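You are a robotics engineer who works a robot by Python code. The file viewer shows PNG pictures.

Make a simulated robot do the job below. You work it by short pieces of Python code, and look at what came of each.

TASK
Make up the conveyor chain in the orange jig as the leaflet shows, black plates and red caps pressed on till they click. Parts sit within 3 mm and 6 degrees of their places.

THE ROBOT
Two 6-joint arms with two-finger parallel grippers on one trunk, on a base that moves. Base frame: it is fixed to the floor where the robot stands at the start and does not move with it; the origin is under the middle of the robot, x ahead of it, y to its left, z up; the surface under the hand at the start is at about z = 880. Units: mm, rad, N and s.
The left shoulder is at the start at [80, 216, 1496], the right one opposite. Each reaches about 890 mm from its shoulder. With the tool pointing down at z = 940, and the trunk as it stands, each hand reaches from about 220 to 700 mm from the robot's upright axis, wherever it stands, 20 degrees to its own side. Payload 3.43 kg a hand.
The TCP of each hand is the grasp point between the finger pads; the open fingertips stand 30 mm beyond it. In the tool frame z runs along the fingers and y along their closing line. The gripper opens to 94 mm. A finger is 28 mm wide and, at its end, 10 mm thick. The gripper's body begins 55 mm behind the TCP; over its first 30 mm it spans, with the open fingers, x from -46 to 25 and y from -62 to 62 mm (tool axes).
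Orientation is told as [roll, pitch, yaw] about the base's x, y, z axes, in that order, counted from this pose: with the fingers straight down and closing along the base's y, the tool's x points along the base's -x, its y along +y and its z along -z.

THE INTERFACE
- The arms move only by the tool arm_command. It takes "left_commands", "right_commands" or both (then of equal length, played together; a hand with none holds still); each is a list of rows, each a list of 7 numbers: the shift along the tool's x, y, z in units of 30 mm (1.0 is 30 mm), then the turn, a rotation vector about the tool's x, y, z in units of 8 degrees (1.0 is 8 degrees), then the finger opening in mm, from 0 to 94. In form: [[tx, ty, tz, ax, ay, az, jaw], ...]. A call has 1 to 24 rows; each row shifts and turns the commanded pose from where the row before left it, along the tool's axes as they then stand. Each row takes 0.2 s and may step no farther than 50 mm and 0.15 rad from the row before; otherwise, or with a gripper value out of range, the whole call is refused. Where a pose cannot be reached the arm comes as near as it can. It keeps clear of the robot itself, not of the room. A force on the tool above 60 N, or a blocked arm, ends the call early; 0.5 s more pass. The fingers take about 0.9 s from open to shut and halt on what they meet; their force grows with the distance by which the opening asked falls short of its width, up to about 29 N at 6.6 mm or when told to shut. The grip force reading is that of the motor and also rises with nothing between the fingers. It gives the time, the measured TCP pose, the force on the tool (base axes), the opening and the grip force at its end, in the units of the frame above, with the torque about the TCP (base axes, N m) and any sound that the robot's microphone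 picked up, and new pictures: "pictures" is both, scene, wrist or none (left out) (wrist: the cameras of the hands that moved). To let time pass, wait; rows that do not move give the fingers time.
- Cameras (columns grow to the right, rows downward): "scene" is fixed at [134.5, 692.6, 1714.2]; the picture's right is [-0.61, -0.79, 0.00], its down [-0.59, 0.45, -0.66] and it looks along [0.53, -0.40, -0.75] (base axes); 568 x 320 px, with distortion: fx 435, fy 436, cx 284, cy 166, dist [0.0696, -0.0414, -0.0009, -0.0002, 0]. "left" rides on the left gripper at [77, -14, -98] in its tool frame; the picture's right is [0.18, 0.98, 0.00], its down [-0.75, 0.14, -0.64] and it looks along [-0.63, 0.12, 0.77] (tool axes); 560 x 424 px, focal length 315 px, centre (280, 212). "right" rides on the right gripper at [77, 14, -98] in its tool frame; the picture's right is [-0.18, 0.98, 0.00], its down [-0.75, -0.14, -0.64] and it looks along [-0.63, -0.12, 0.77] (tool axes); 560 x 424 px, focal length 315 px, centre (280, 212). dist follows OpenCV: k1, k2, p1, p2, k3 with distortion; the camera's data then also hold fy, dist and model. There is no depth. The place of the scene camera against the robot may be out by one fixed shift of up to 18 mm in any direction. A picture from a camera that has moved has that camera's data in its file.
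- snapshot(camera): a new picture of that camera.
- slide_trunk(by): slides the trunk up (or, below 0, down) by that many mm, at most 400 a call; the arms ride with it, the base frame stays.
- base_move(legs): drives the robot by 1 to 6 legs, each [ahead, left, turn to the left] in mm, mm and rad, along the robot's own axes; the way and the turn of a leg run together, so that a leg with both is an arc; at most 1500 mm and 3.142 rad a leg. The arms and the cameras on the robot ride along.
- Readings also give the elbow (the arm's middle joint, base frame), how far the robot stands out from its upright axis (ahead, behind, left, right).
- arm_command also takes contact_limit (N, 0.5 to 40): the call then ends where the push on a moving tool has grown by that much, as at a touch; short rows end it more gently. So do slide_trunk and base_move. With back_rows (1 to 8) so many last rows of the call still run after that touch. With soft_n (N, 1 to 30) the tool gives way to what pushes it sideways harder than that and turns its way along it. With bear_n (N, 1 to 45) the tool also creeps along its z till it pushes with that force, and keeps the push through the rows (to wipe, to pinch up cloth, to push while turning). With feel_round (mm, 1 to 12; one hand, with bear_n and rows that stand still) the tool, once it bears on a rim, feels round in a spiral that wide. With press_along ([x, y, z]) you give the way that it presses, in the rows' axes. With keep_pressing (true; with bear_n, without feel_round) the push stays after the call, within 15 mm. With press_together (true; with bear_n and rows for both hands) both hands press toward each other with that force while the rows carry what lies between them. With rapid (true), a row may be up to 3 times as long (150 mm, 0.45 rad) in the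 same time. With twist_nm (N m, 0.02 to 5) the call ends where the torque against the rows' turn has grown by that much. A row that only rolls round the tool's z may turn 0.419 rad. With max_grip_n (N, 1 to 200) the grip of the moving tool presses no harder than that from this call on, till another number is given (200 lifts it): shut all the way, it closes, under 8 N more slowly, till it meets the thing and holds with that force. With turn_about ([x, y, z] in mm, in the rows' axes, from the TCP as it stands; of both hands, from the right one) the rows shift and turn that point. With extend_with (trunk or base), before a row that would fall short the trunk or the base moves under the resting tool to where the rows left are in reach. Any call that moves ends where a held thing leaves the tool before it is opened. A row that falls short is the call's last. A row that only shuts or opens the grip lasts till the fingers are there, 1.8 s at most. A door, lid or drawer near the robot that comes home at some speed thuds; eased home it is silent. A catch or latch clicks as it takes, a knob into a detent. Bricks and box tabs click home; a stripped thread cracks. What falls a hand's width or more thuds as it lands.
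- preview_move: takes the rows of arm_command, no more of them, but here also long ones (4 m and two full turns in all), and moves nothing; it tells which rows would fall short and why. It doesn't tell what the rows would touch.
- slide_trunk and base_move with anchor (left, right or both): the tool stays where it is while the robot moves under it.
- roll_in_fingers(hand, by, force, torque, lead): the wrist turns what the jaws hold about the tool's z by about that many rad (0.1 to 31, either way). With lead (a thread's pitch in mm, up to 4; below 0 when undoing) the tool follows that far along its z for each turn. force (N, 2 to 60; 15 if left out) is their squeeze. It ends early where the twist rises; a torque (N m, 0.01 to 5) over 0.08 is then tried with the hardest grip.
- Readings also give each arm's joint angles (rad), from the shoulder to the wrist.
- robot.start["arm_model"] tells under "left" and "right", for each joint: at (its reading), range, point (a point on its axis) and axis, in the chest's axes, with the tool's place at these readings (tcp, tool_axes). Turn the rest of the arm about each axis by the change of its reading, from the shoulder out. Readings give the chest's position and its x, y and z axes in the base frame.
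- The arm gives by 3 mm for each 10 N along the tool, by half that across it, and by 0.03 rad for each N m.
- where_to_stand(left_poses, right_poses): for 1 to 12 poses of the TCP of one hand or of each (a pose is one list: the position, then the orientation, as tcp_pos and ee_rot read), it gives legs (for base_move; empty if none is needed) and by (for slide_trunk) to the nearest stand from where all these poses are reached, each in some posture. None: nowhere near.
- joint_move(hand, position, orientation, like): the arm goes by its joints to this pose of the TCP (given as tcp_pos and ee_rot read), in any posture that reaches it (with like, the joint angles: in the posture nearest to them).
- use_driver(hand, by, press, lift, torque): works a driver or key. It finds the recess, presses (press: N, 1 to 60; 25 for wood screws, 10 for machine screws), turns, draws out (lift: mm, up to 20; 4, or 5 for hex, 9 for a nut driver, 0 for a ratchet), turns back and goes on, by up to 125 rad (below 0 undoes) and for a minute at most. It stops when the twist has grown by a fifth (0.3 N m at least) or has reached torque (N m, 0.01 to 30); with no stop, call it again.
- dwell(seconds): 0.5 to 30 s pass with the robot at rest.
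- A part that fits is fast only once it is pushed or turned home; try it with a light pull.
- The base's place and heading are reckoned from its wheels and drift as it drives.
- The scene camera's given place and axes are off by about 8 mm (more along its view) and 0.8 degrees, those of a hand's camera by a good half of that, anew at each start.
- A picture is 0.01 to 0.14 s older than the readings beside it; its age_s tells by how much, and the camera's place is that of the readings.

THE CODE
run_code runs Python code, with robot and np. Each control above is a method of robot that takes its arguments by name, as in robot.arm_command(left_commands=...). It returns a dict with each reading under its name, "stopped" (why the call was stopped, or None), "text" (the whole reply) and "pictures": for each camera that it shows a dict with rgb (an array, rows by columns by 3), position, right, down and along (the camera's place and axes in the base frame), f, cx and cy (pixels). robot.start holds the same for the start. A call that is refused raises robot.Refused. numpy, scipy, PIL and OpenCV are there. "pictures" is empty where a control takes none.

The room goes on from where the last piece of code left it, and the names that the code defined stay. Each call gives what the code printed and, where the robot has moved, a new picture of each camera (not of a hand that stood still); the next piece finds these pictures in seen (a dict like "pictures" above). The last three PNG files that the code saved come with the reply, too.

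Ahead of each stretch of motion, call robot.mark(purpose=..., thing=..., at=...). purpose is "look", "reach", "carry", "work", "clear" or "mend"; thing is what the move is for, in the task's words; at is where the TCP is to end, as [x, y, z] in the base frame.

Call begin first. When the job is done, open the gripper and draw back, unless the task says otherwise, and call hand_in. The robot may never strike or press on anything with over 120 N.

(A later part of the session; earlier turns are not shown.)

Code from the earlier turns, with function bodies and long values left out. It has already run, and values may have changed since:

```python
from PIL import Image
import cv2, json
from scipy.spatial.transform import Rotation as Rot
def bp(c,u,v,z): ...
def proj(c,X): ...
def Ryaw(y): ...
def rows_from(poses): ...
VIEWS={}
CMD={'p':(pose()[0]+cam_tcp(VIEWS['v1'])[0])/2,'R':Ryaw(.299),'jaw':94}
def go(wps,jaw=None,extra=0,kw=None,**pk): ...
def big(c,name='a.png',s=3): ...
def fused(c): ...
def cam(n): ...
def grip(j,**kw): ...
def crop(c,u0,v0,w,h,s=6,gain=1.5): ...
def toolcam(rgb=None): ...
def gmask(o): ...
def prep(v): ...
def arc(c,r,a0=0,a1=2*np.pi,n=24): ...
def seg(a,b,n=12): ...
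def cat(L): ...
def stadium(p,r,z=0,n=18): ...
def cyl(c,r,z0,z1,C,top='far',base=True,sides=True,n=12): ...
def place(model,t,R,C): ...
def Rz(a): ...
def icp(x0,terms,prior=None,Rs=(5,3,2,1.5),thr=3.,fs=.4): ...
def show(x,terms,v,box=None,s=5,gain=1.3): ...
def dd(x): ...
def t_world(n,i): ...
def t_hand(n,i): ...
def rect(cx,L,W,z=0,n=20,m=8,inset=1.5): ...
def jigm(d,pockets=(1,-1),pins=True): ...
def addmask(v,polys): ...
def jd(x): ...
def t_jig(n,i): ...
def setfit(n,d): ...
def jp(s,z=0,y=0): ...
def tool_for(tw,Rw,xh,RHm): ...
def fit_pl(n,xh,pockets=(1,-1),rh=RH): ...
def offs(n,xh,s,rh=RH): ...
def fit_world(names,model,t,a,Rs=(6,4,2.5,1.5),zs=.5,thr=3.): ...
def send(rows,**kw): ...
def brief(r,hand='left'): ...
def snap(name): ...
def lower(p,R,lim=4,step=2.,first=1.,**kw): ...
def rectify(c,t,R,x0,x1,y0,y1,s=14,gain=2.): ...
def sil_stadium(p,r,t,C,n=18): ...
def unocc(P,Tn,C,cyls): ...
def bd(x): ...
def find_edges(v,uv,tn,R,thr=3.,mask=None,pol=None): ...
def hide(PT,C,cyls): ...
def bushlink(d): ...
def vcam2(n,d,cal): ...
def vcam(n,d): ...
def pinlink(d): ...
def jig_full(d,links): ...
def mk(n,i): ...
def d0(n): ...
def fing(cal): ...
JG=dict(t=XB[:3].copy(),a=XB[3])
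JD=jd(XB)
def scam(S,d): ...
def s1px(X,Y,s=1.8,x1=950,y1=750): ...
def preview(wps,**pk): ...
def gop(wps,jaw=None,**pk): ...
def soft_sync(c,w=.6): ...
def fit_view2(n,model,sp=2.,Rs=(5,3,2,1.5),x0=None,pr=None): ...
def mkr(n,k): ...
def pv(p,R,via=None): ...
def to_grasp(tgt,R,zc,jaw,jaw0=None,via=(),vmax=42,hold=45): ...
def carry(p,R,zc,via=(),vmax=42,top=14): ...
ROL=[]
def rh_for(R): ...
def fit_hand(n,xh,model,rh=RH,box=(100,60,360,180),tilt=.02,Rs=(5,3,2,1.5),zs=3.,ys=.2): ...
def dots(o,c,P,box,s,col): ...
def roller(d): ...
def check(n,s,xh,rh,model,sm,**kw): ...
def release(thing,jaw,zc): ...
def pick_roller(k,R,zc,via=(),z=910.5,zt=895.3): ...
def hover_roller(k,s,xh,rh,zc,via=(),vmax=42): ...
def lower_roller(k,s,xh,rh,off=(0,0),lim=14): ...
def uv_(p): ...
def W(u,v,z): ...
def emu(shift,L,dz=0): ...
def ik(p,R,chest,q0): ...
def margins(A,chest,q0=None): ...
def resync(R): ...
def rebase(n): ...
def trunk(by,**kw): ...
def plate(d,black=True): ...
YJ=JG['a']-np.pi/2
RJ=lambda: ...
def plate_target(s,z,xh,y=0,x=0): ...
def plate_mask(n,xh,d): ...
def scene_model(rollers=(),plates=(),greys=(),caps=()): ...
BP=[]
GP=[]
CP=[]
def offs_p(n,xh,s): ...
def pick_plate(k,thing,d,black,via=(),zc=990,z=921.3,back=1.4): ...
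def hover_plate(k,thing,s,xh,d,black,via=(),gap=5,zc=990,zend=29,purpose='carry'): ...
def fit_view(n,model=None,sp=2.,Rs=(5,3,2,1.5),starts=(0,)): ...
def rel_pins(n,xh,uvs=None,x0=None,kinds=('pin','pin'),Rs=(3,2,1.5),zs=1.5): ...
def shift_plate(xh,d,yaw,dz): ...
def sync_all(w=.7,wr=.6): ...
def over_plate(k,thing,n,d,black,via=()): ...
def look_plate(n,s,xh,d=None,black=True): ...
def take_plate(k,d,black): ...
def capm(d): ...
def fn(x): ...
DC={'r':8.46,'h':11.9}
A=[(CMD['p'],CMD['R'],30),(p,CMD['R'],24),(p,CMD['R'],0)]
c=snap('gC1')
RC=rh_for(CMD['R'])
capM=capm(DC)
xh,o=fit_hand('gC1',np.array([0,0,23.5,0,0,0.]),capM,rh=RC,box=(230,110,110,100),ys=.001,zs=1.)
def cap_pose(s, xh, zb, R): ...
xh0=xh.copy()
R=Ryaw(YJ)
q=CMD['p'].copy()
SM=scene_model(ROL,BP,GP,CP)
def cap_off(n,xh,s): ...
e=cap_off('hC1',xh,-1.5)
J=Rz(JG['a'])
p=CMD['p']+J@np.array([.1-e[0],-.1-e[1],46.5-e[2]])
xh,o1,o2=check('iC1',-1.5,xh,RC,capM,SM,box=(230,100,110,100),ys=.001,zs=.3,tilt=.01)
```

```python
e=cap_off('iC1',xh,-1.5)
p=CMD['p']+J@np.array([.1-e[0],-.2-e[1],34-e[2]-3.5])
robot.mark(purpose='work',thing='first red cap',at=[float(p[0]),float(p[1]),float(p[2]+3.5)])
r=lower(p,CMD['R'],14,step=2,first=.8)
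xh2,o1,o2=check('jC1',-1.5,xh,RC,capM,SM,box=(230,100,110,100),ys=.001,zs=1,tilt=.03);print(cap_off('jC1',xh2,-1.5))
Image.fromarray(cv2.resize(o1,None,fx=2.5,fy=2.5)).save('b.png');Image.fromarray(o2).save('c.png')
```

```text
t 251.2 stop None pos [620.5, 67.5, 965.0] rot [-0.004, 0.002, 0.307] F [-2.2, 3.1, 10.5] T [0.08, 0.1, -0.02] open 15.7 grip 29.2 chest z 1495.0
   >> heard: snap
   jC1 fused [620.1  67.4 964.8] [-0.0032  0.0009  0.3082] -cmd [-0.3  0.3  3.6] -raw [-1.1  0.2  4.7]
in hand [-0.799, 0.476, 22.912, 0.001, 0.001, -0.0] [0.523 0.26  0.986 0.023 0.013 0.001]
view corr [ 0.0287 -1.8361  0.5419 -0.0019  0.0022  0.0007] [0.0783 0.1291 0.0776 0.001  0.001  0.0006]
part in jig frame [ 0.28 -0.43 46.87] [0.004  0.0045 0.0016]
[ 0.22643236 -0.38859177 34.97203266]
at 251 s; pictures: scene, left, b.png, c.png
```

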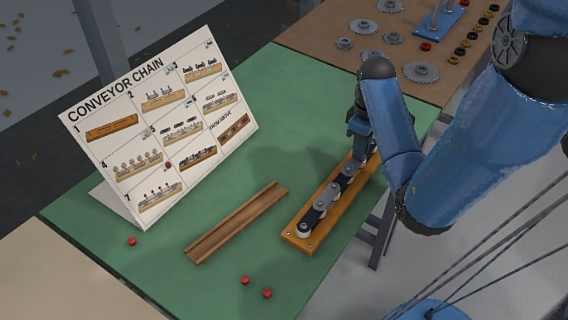

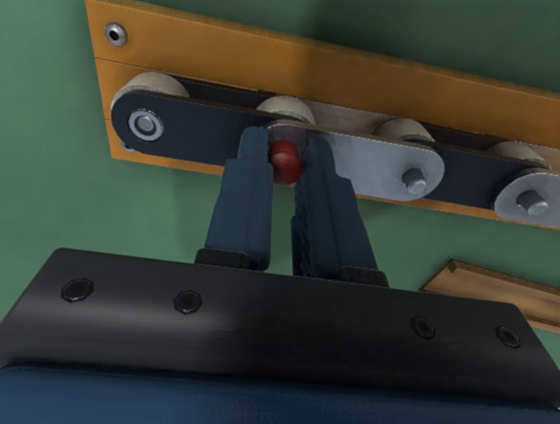

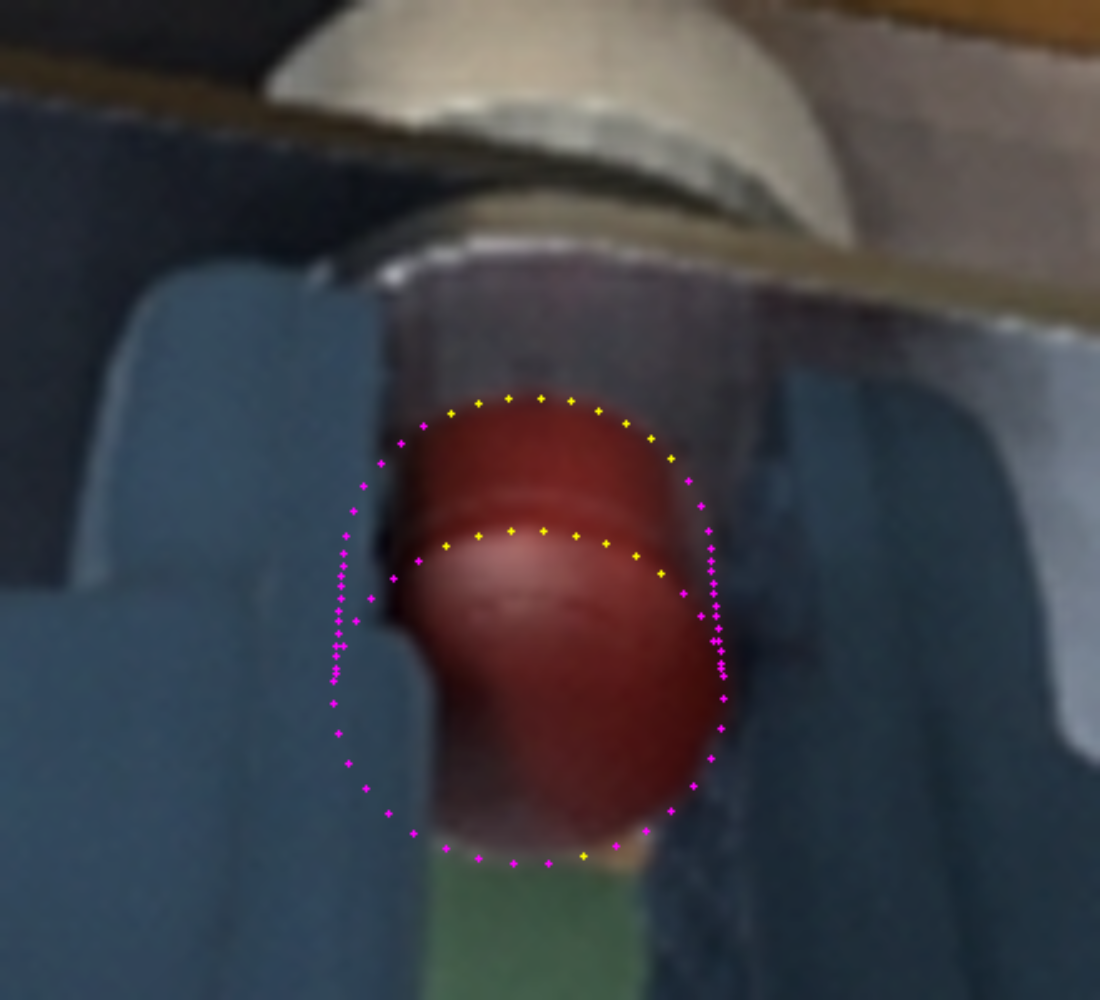

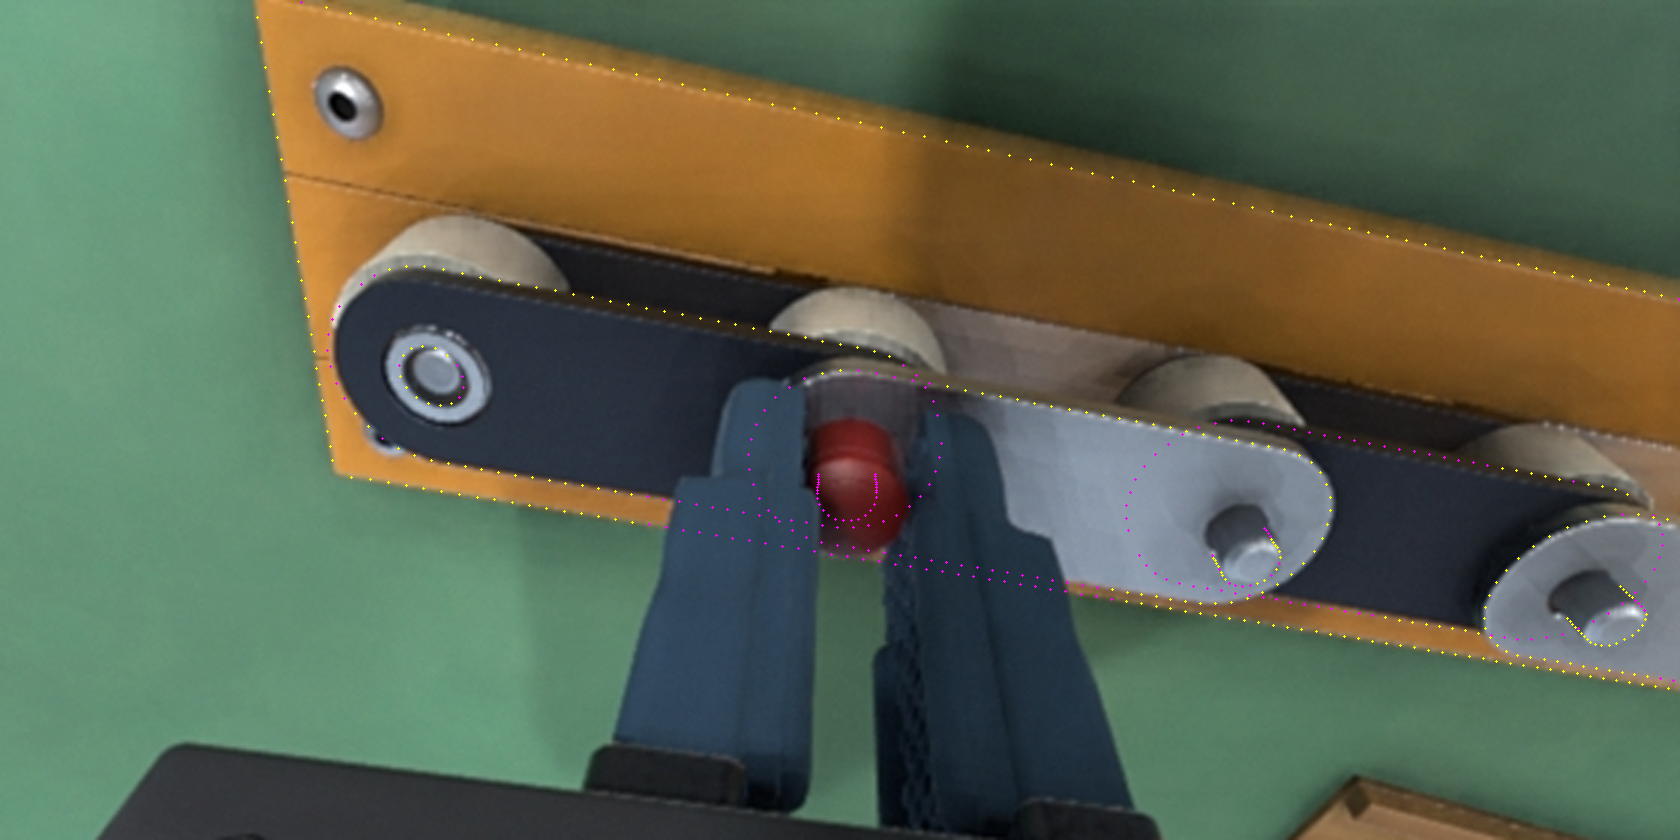

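```python
zs=fused(VIEWS['jC1'])[0][2]
p=CMD['p'].copy();p[2]=zs+2.2
r=go([(p,CMD['R'])],vmax=3,acc=2,extra=2)
c=snap('kC1')
a=np.hstack([crop(VIEWS[n],190,70,200,130,5) for n in('jC1','kC1')]);Image.fromarray(a).save('a.png')
o2=fit_view('kC1',scene_model(ROL,[],[],[]) if 0 else SM);print(cap_off('kC1',xh,-1.5));Image.fromarray(o2).save('c.png')
```

```text
t 252.5 stop None pos [620.6, 67.6, 965.1] rot [-0.002, 0.004, 0.307] F [-0.3, -0.1, -1.6] T [0.02, 0.02, 0.01] open 15.7 grip 28.8 chest z 1495.5
   kC1 fused [620.4  67.4 965.2] [-0.0024  0.0021  0.3081] -cmd [-0.   0.2 -1.7] -raw [-0.8  0.2 -0.6]
view corr [-0.1356 -1.703   0.1271 -0.0018  0.0023  0.0008] [0.0759 0.1152 0.077  0.0009 0.001  0.0005]
[ 0.17435524 -0.43192854 35.11782948]
at 253 s; pictures: scene, a.png, c.png
```

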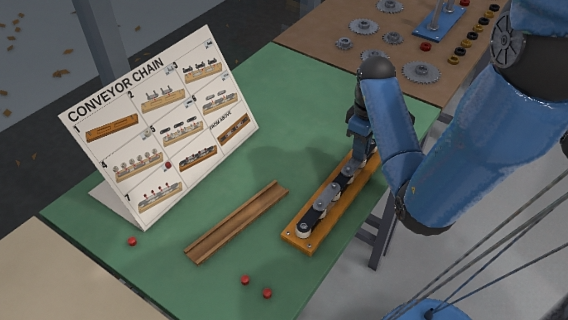

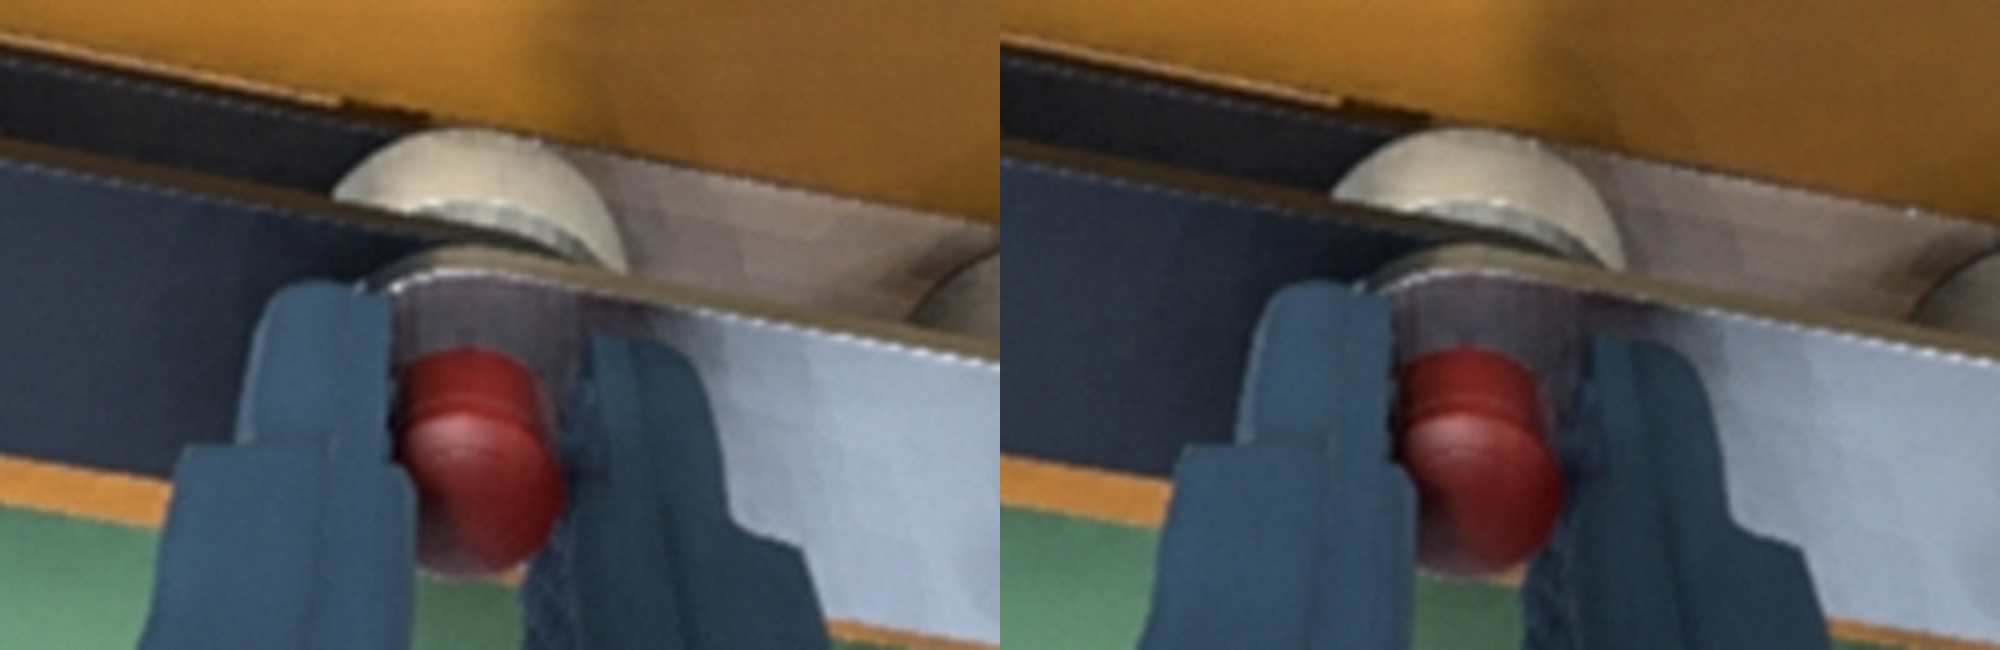

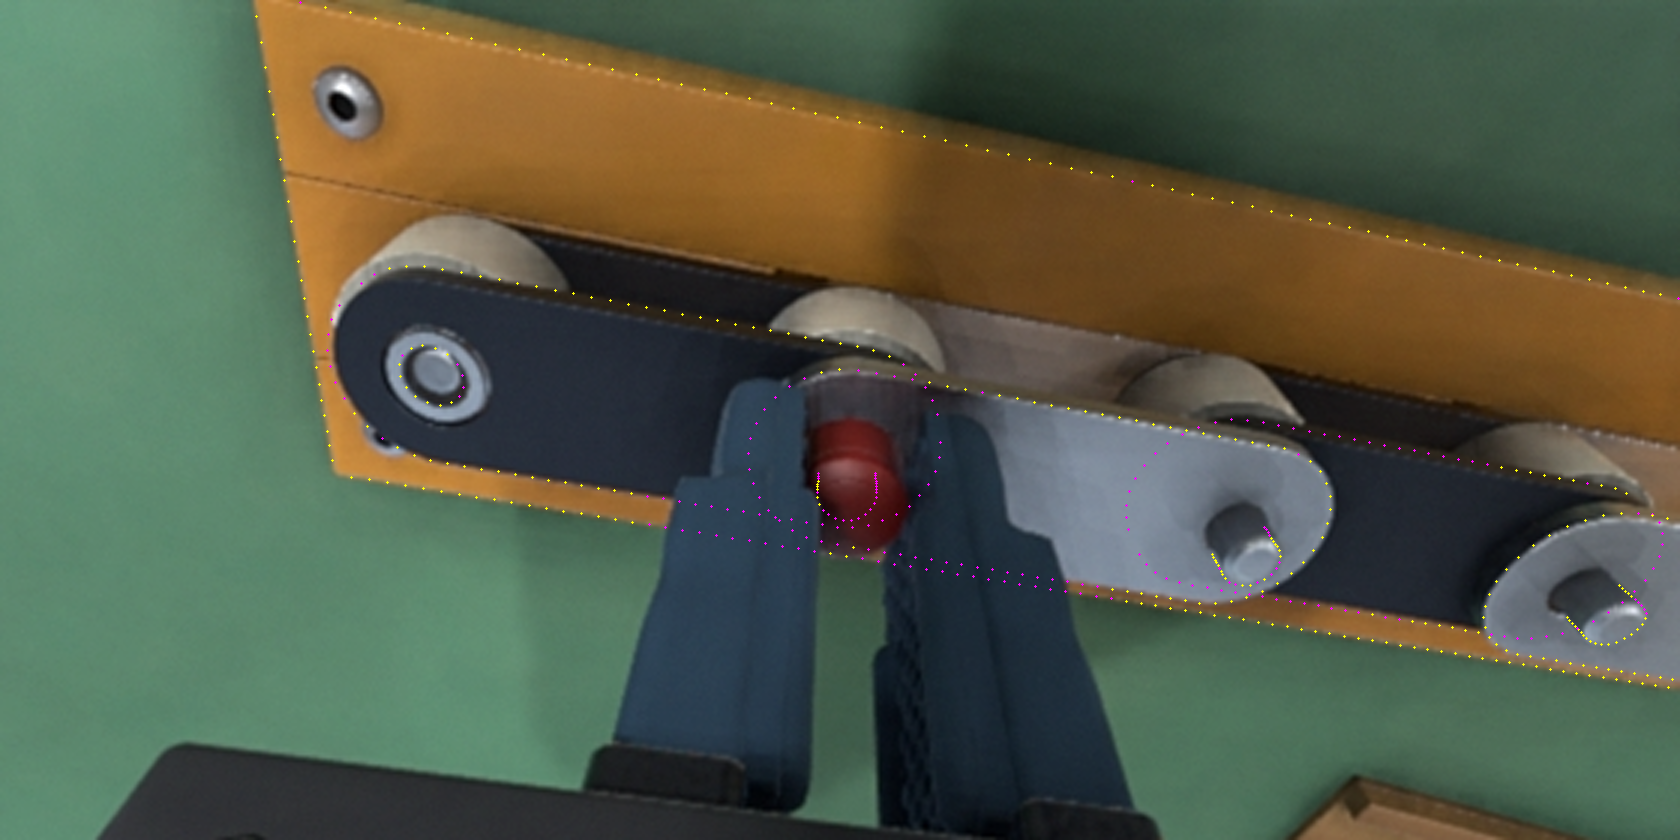

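```python
p=CMD['p'].copy();p[2]+=2.0
r=go([(p,CMD['R'])],vmax=3,acc=2,extra=2)
c=snap('lC1')
a=np.hstack([crop(VIEWS[n],190,70,200,130,5) for n in('jC1','lC1')]);Image.fromarray(a).save('a.png')
o2=fit_view('lC1',SM);print(cap_off('lC1',xh,-1.5));Image.fromarray(o2).save('c.png')
```

```text
t 253.4 stop None pos [621.0, 66.9, 966.7] rot [-0.005, 0.004, 0.307] F [0.0, -0.1, -6.3] T [-0.05, -0.03, 0.0] open 15.7 grip 28.8 chest z 1495.9
   lC1 fused [620.3  67.1 967.1] [-0.0054  0.0021  0.3073] -cmd [-0.  -0.1 -1.9] -raw [-0.9 -0.1 -0.8]
view corr [-0.149  -1.3346 -0.9151  0.0004 -0.0026  0.0009] [0.0765 0.1009 0.0786 0.001  0.0011 0.0006]
[ 0.21630028 -0.59743736 35.9214595 ]
at 253 s; pictures: scene, a.png, c.png
```

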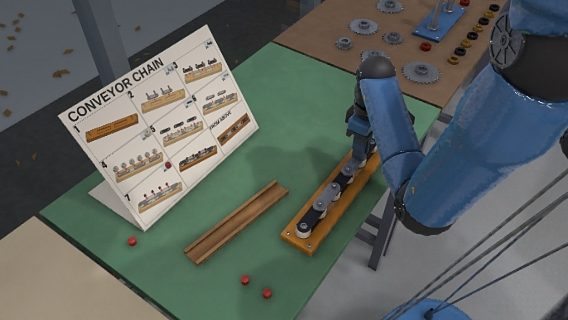

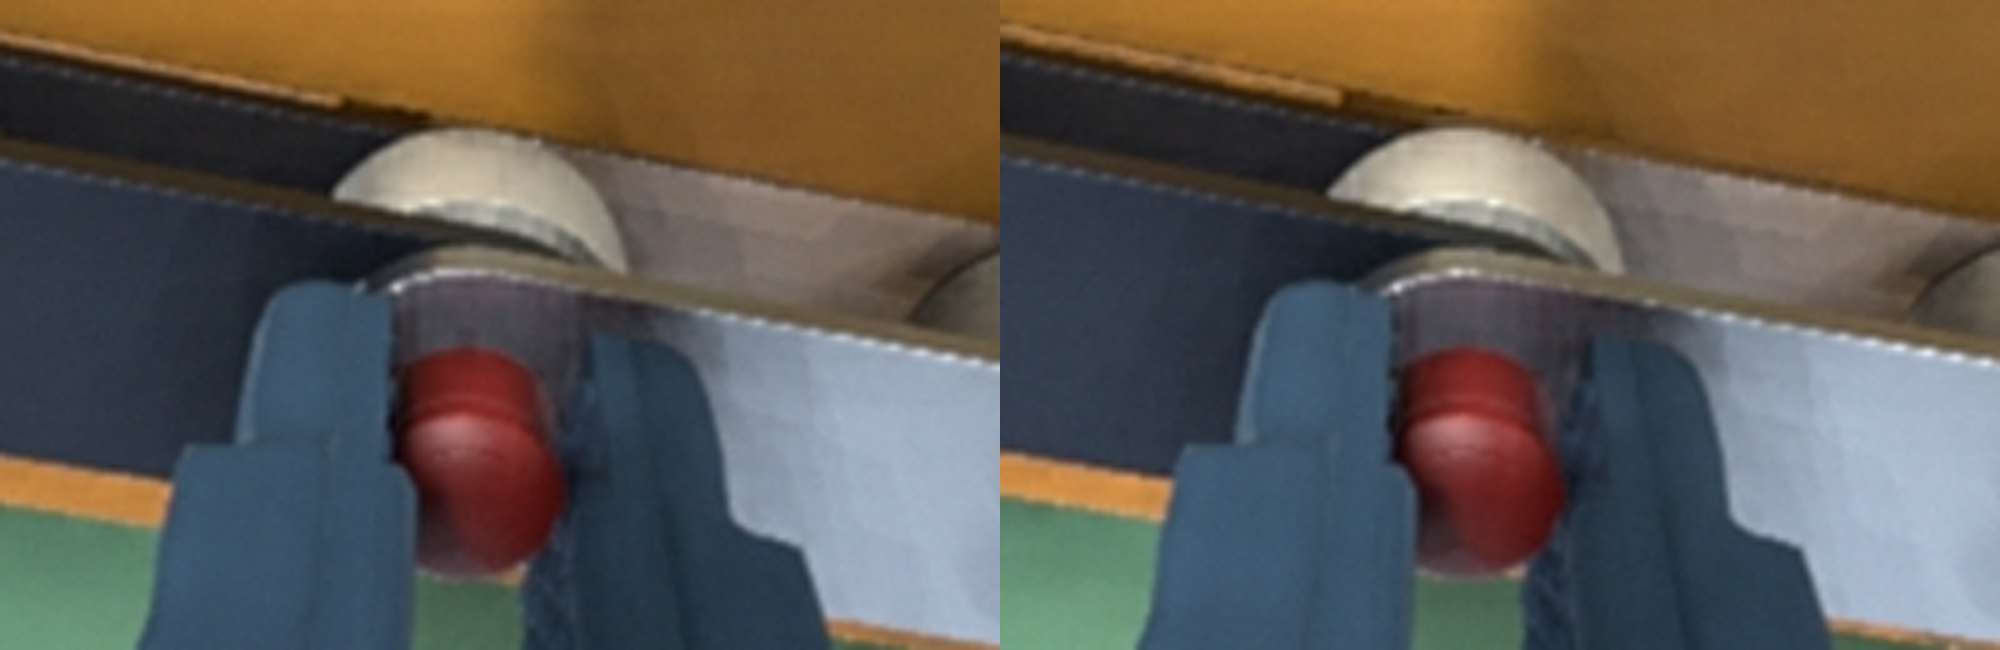

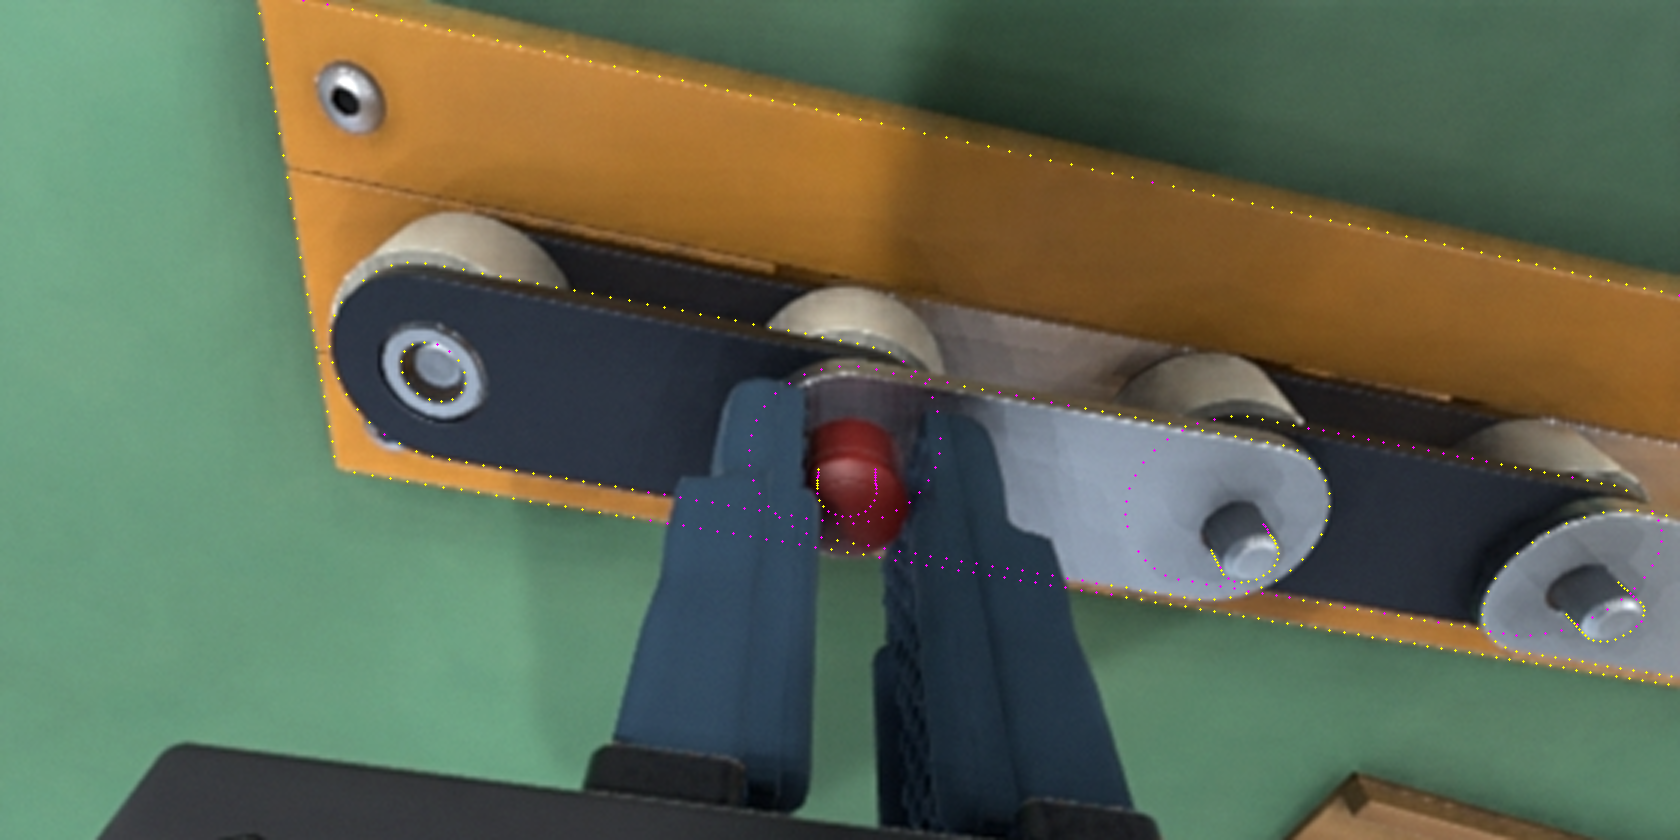

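```python
p=CMD['p'].copy();p[2]=zs-.8
r=go([(p,CMD['R'])],vmax=3,acc=2,extra=0)
r=release('first red cap',30,992);CP.append(-1.5);sync_all(.6,.3)
c=snap('rC1');big(c,'b.png')
tgt=np.array([534.6,471.3,934.])
p=CMD['p'].copy()
wps=[[p[0],p[1],995],[tgt[0],tgt[1],995],(tgt,Ryaw(YJ))]
print(preview(wps[:2]+[(np.r_[tgt[:2],912],Ryaw(YJ))],rad=22,ori=(0,1),acc=11))
```

```text
t 254.1 stop None pos [621.4, 67.7, 966.3] rot [-0.004, 0.0, 0.307] F [0.8, 0.0, 1.8] T [0.01, 0.0, 0.03] open 15.7 grip 28.8 chest z 1495.7
t 255.2 stop None pos [620.1, 68.1, 963.4] rot [-0.004, 0.002, 0.307] F [0.3, -0.2, 0.5] T [0.0, -0.01, -0.01] open 29.7 grip 0.1 chest z 1495.6
   rC1 fused [620.4  68.  963.3] [-0.0039  0.0007  0.3073] -cmd [ 0.1  0.3 -0.4] -raw [-0.8  0.8  0.4]
True
at 255 s; pictures: scene, left, b.png
```

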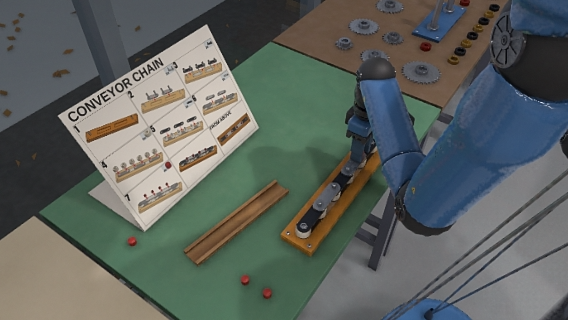

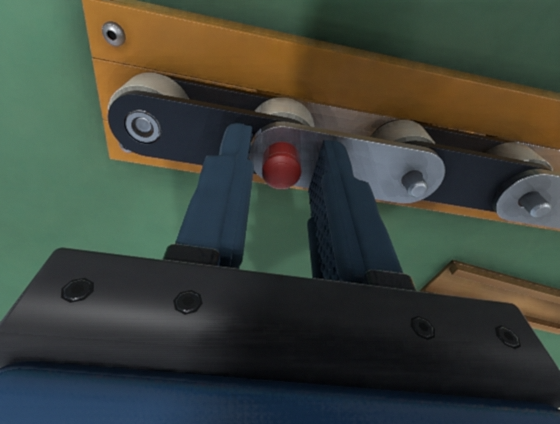

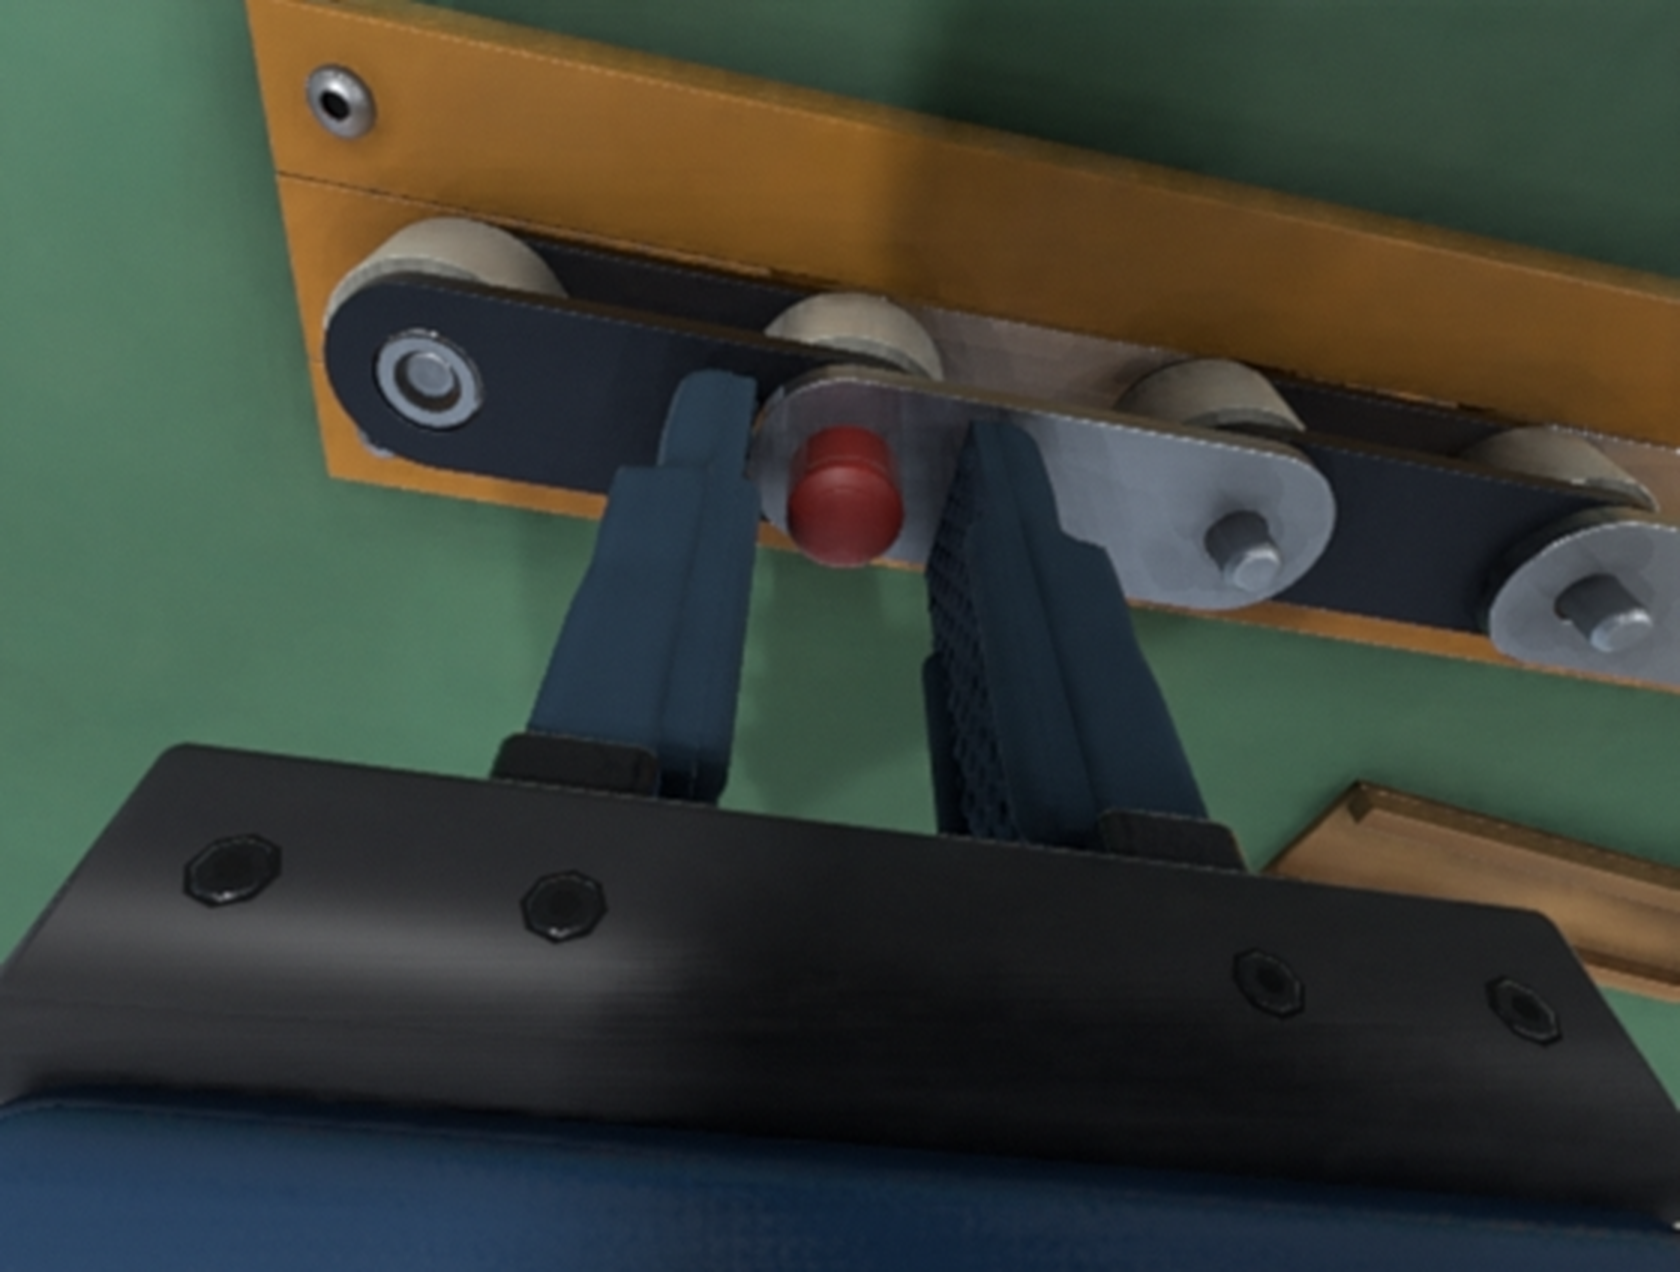

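```python
def jig_only(C):
    d=JD;p=d['p']
    occ=[(s*p,0,18,0,47) for s in np.arange(-2.5,2.6,.1)]
    L=[hide(rect(0,d['L'],d['W'],0,160,40),C,occ)]
    return cat(L)
def part_fit(n,model,t,sd=(2,2,2,.05,.05,.05)):
    c=cam(n);J=Rz(JG['a']);v=VIEWS[n]
    terms=[(v,lambda x:(c,*place(model,JG['t']+J@(np.array(t)+x[:3]),J@Rot.from_rotvec(x[3:]).as_matrix(),c['position'])))]
    x=icp(np.zeros(6),terms,prior=lambda x:x/np.array(sd),Rs=(3,2,1.5,1.5));print(n,'part',x[:3].round(2),x[3:].round(4),icp.sd[:3].round(2))
    return x,terms
VIEWS['rC1']['mask']=gmask(VIEWS['rC1']['open'])
for n in('jC1','lC1','rC1'):
    fit_view(n,jig_only,sp=3)
    c=cam(n);print(np.round(proj(c,np.array([jp(-2.5,29.2),jp(-1.5,34),jp(-.5,44)])),1).tolist())
ims=[]
for n in('jC1','lC1','rC1'):
    c=cam(n)
    # rectify at the height of the black plates' top
    S=10;us=np.arange(-200,-100,1/S*1.5);vs=np.arange(-45,45,1/S*1.5)
    U,V=np.meshgrid(us,vs);P=JG['t']+np.stack([U,-V,0*U+29.2],-1).reshape(-1,3)@Rz(JG['a']).T
    uv=proj(c,P).reshape(*U.shape,2).astype(np.float32)
    im=cv2.remap(np.clip(VIEWS[n]['rgb']*1.5,0,255).astype(np.uint8),uv[...,0],uv[...,1],cv2.INTER_CUBIC)
    cx=int((-2.5*JD['p']+200)*S/1.5);cy=int(45*S/1.5)
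    for rr in(4.7,7.5,14.85): cv2.circle(im,(cx,cy),int(rr*S/1.5),(255,255,0),1)
    ims.append(im)
Image.fromarray(np.hstack(ims)).save('a.png')
```

```text
view corr [-0.0385 -2.0893  0.2129 -0.0004 -0.      0.0006] [0.2681 0.3589 0.7253 0.0018 0.0018 0.0006]
[[143.6, 125.6], [282.3, 154.7], [417.7, 188.7]]
view corr [-0.1807 -0.9148  0.08   -0.0004  0.      0.0015] [0.2663 0.3618 0.7256 0.0018 0.0018 0.0006]
[[143.8, 122.5], [281.0, 151.6], [415.1, 185.4]]
view corr [-0.1376 -2.0034  0.2    -0.0006 -0.      0.0016] [0.2682 0.3634 0.7246 0.0018 0.0018 0.0006]
[[141.1, 126.0], [281.2, 155.4], [418.0, 189.9]]
at 255 s; pictures: none, as the robot has not moved
```

```python
a=np.hstack(ims);print(a.shape,a.dtype)
Image.fromarray(np.ascontiguousarray(a[60:540,:])).save('d.png')
Image.fromarray(np.hstack([crop(VIEWS[n],90,55,110,115,6) for n in('jC1','lC1','rC1')])).save('e.png')
```

```text
(600, 2001, 3) uint8
at 255 s; pictures: e.png
```

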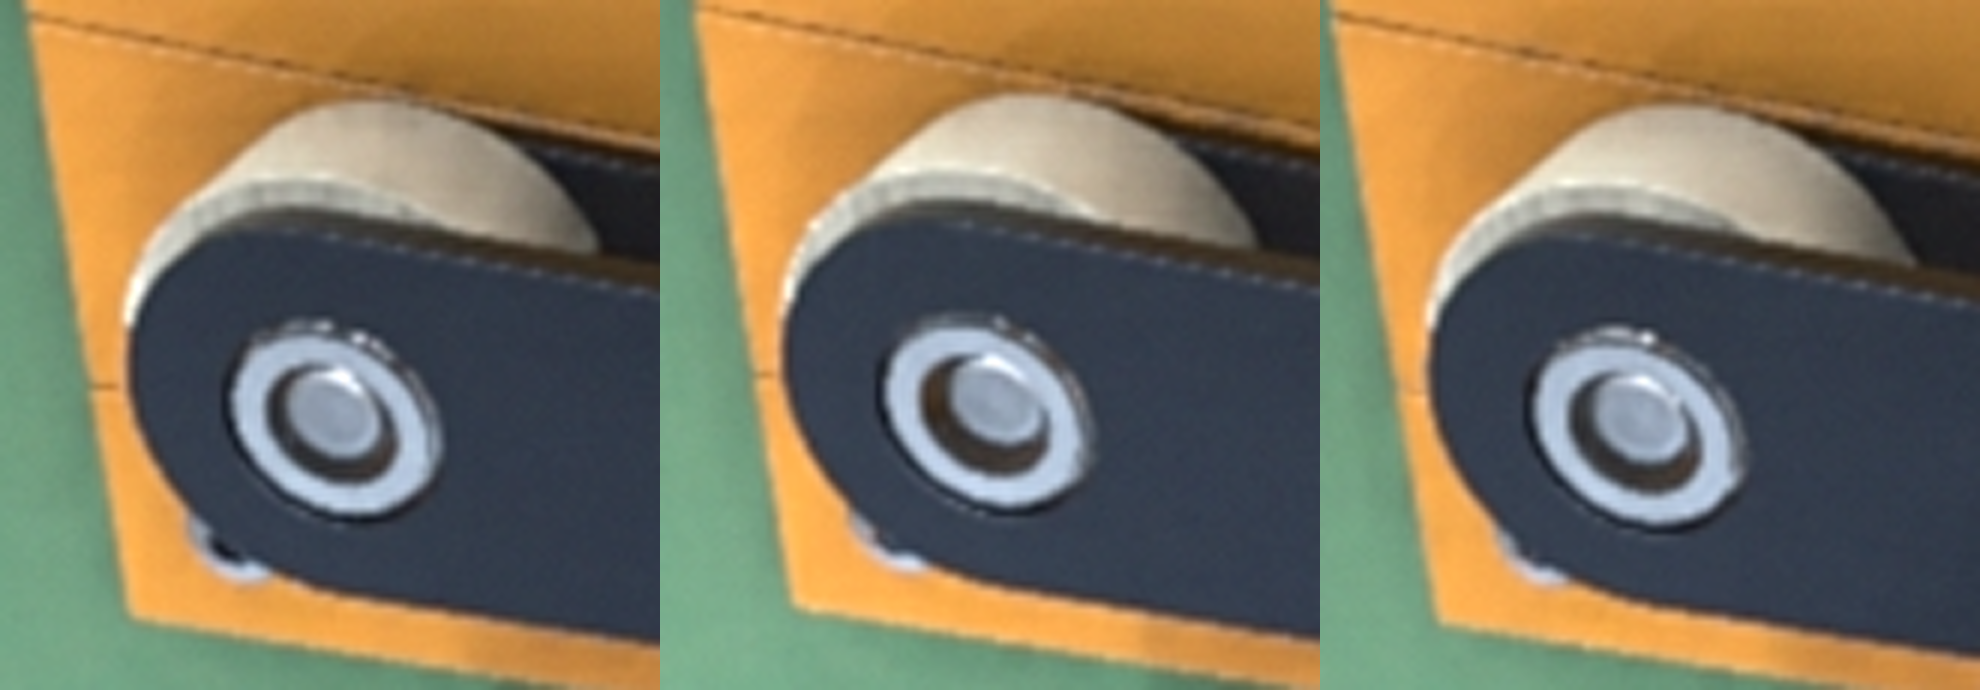

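```python
robot.mark(purpose='reach',thing='second red cap',at=[534.6,471.3,912.])
p=CMD['p'].copy();tgt=np.array([534.6,471.3,932.])
r=gop([[p[0],p[1],995],[tgt[0],tgt[1],995],(tgt,Ryaw(YJ))],jaw=34,rad=22,ori=(0,1),acc=11)
def see_cap(n,guess):
    snap(n);c=cam(n);v=VIEWS[n];v['mask']=gmask(v['open'])
    rgb=v['rgb'].astype(float);red=((rgb[...,0]>1.6*rgb[...,1])&(rgb[...,0]>1.5*rgb[...,2])&(rgb[...,0]>40)).astype(np.uint8)
    k,lab,st,cen=cv2.connectedComponentsWithStats(red)
    g=proj(c,np.array([[guess[0],guess[1],883.]]))[0]
    i=min([i for i in range(1,k) if st[i,4]>150],key=lambda i:np.linalg.norm(cen[i]-g))
    t0=bp(c,*cen[i],884.);t0[2]=888.8
    terms=[(v,lambda x:(c,*place(capM,x[:3],np.eye(3),c['position'])))]
    x=icp(t0,terms,prior=lambda x:np.r_[(x[2]-888.8)/.5],Rs=(4,3,2,1.5));print('cap',t0.round(1),x.round(2),icp.sd.round(2))
    u,w=proj(c,x[None])[0].astype(int)
    Image.fromarray(show(x,terms,v,(max(0,u-60),max(0,w-50),120,90),9)).save('b.png')
    return x
x=see_cap('pC2',tgt)
```

```text
t 258.8 stop None pos [534.3, 471.1, 930.5] rot [-0.004, 0.002, 0.307] F [-0.1, 0.8, 0.0] T [0.05, -0.04, 0.03] open 33.8 grip 0.2 chest z 1494.8
   pC2 fused [534.3 470.3 930.9] [-0.0039  0.0015  0.3075] -cmd [-0.3 -1.  -1.1] -raw [-1.  -0.5 -2.3]
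cap [533.6 471.6 888.8] [533.95 471.61 889.12] [0.19 0.12 0.43]
at 259 s; pictures: scene, left, b.png
```

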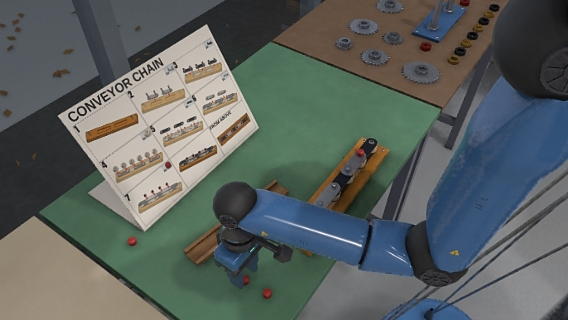

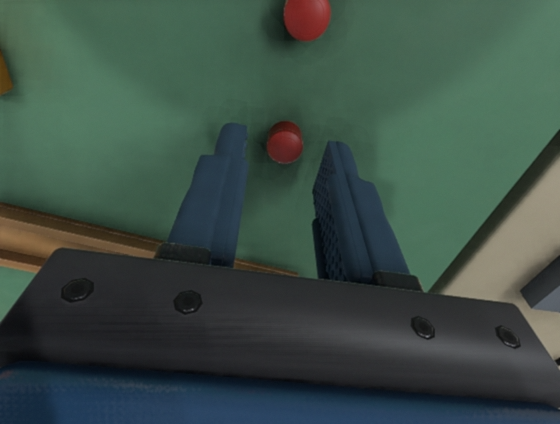

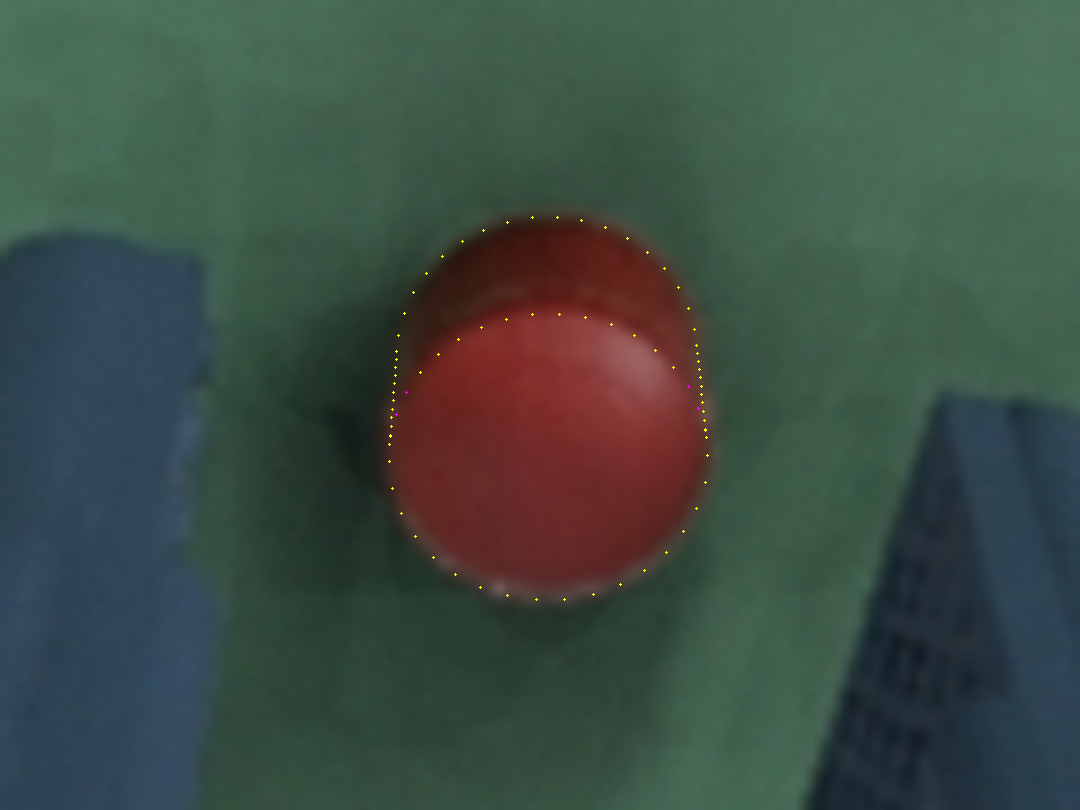

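```python
def take_cap(k,x,R,zt=912.2):
    n='pC%d'%k
    CMD['p']=CMD['p']+.8*(fused(VIEWS[n])[0]-CMD['p'])
    tgt=np.array([x[0],x[1],zt+(x[2]-888.8)*.5])
    r=go([[tgt[0],tgt[1],tgt[2]+11],(tgt,R)],jaw=28,vmax=8,acc=4,rad=4,ori=(0,.5),kw=dict(contact_limit=5))
    c=snap('qC%d'%k);z=fused(c)[0][2]
    dz=float(np.clip(tgt[2]-.2-z,-1.5,1.5));print('dz',dz)
    if abs(dz)>.6 or r['stopped']:
        p=CMD['p']+[0,0,dz*.8]
        r=send(rows_from([(CMD['p'],CMD['R'],28),(p,CMD['R'],23),(p,CMD['R'],0)]));CMD['p']=p;CMD['jaw']=0
    else: grip(0)
    c=snap('gC%d'%k);sync_all(.6,.3)
    z=fused(c)[0][2]
    xh,o=fit_hand('gC%d'%k,np.array([0,0.4,z-x[2],0,0,0.]),capM,rh=RC,box=(230,110,110,100),ys=.001,zs=.4,tilt=.01)
    Image.fromarray(cv2.resize(o,None,fx=2.5,fy=2.5)).save('b.png')
    return xh
xh=take_cap(2,x,Ryaw(YJ))
```

```text
t 260.1 stop None pos [533.5, 473.3, 912.4] rot [-0.004, 0.004, 0.307] F [0.3, 0.9, -0.2] T [0.02, -0.01, 0.0] open 27.8 grip 0.1 chest z 1494.8
   qC2 fused [533.5 472.4 912.6] [-0.0041  0.002   0.3077] -cmd [-0.4  0.8  0.2] -raw [-1.4  0.4 -1.8]
dz -0.42112609009166135
t 260.9 stop None pos [533.7, 473.3, 912.2] rot [-0.004, 0.002, 0.307] F [0.2, 0.2, -0.1] T [-0.03, 0.02, -0.03] open 15.9 grip 29.4 chest z 1494.8
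   gC2 fused [533.6 472.4 912.2] [-0.004   0.0013  0.3077] -cmd [-0.3  0.8 -0.2] -raw [-1.2  0.5 -2.2]
in hand [-0.247, 0.509, 22.996, -0.001, -0.002, 0.0] [0.221 0.209 0.379 0.01  0.008 0.001]
at 261 s; pictures: scene, left, b.png
```

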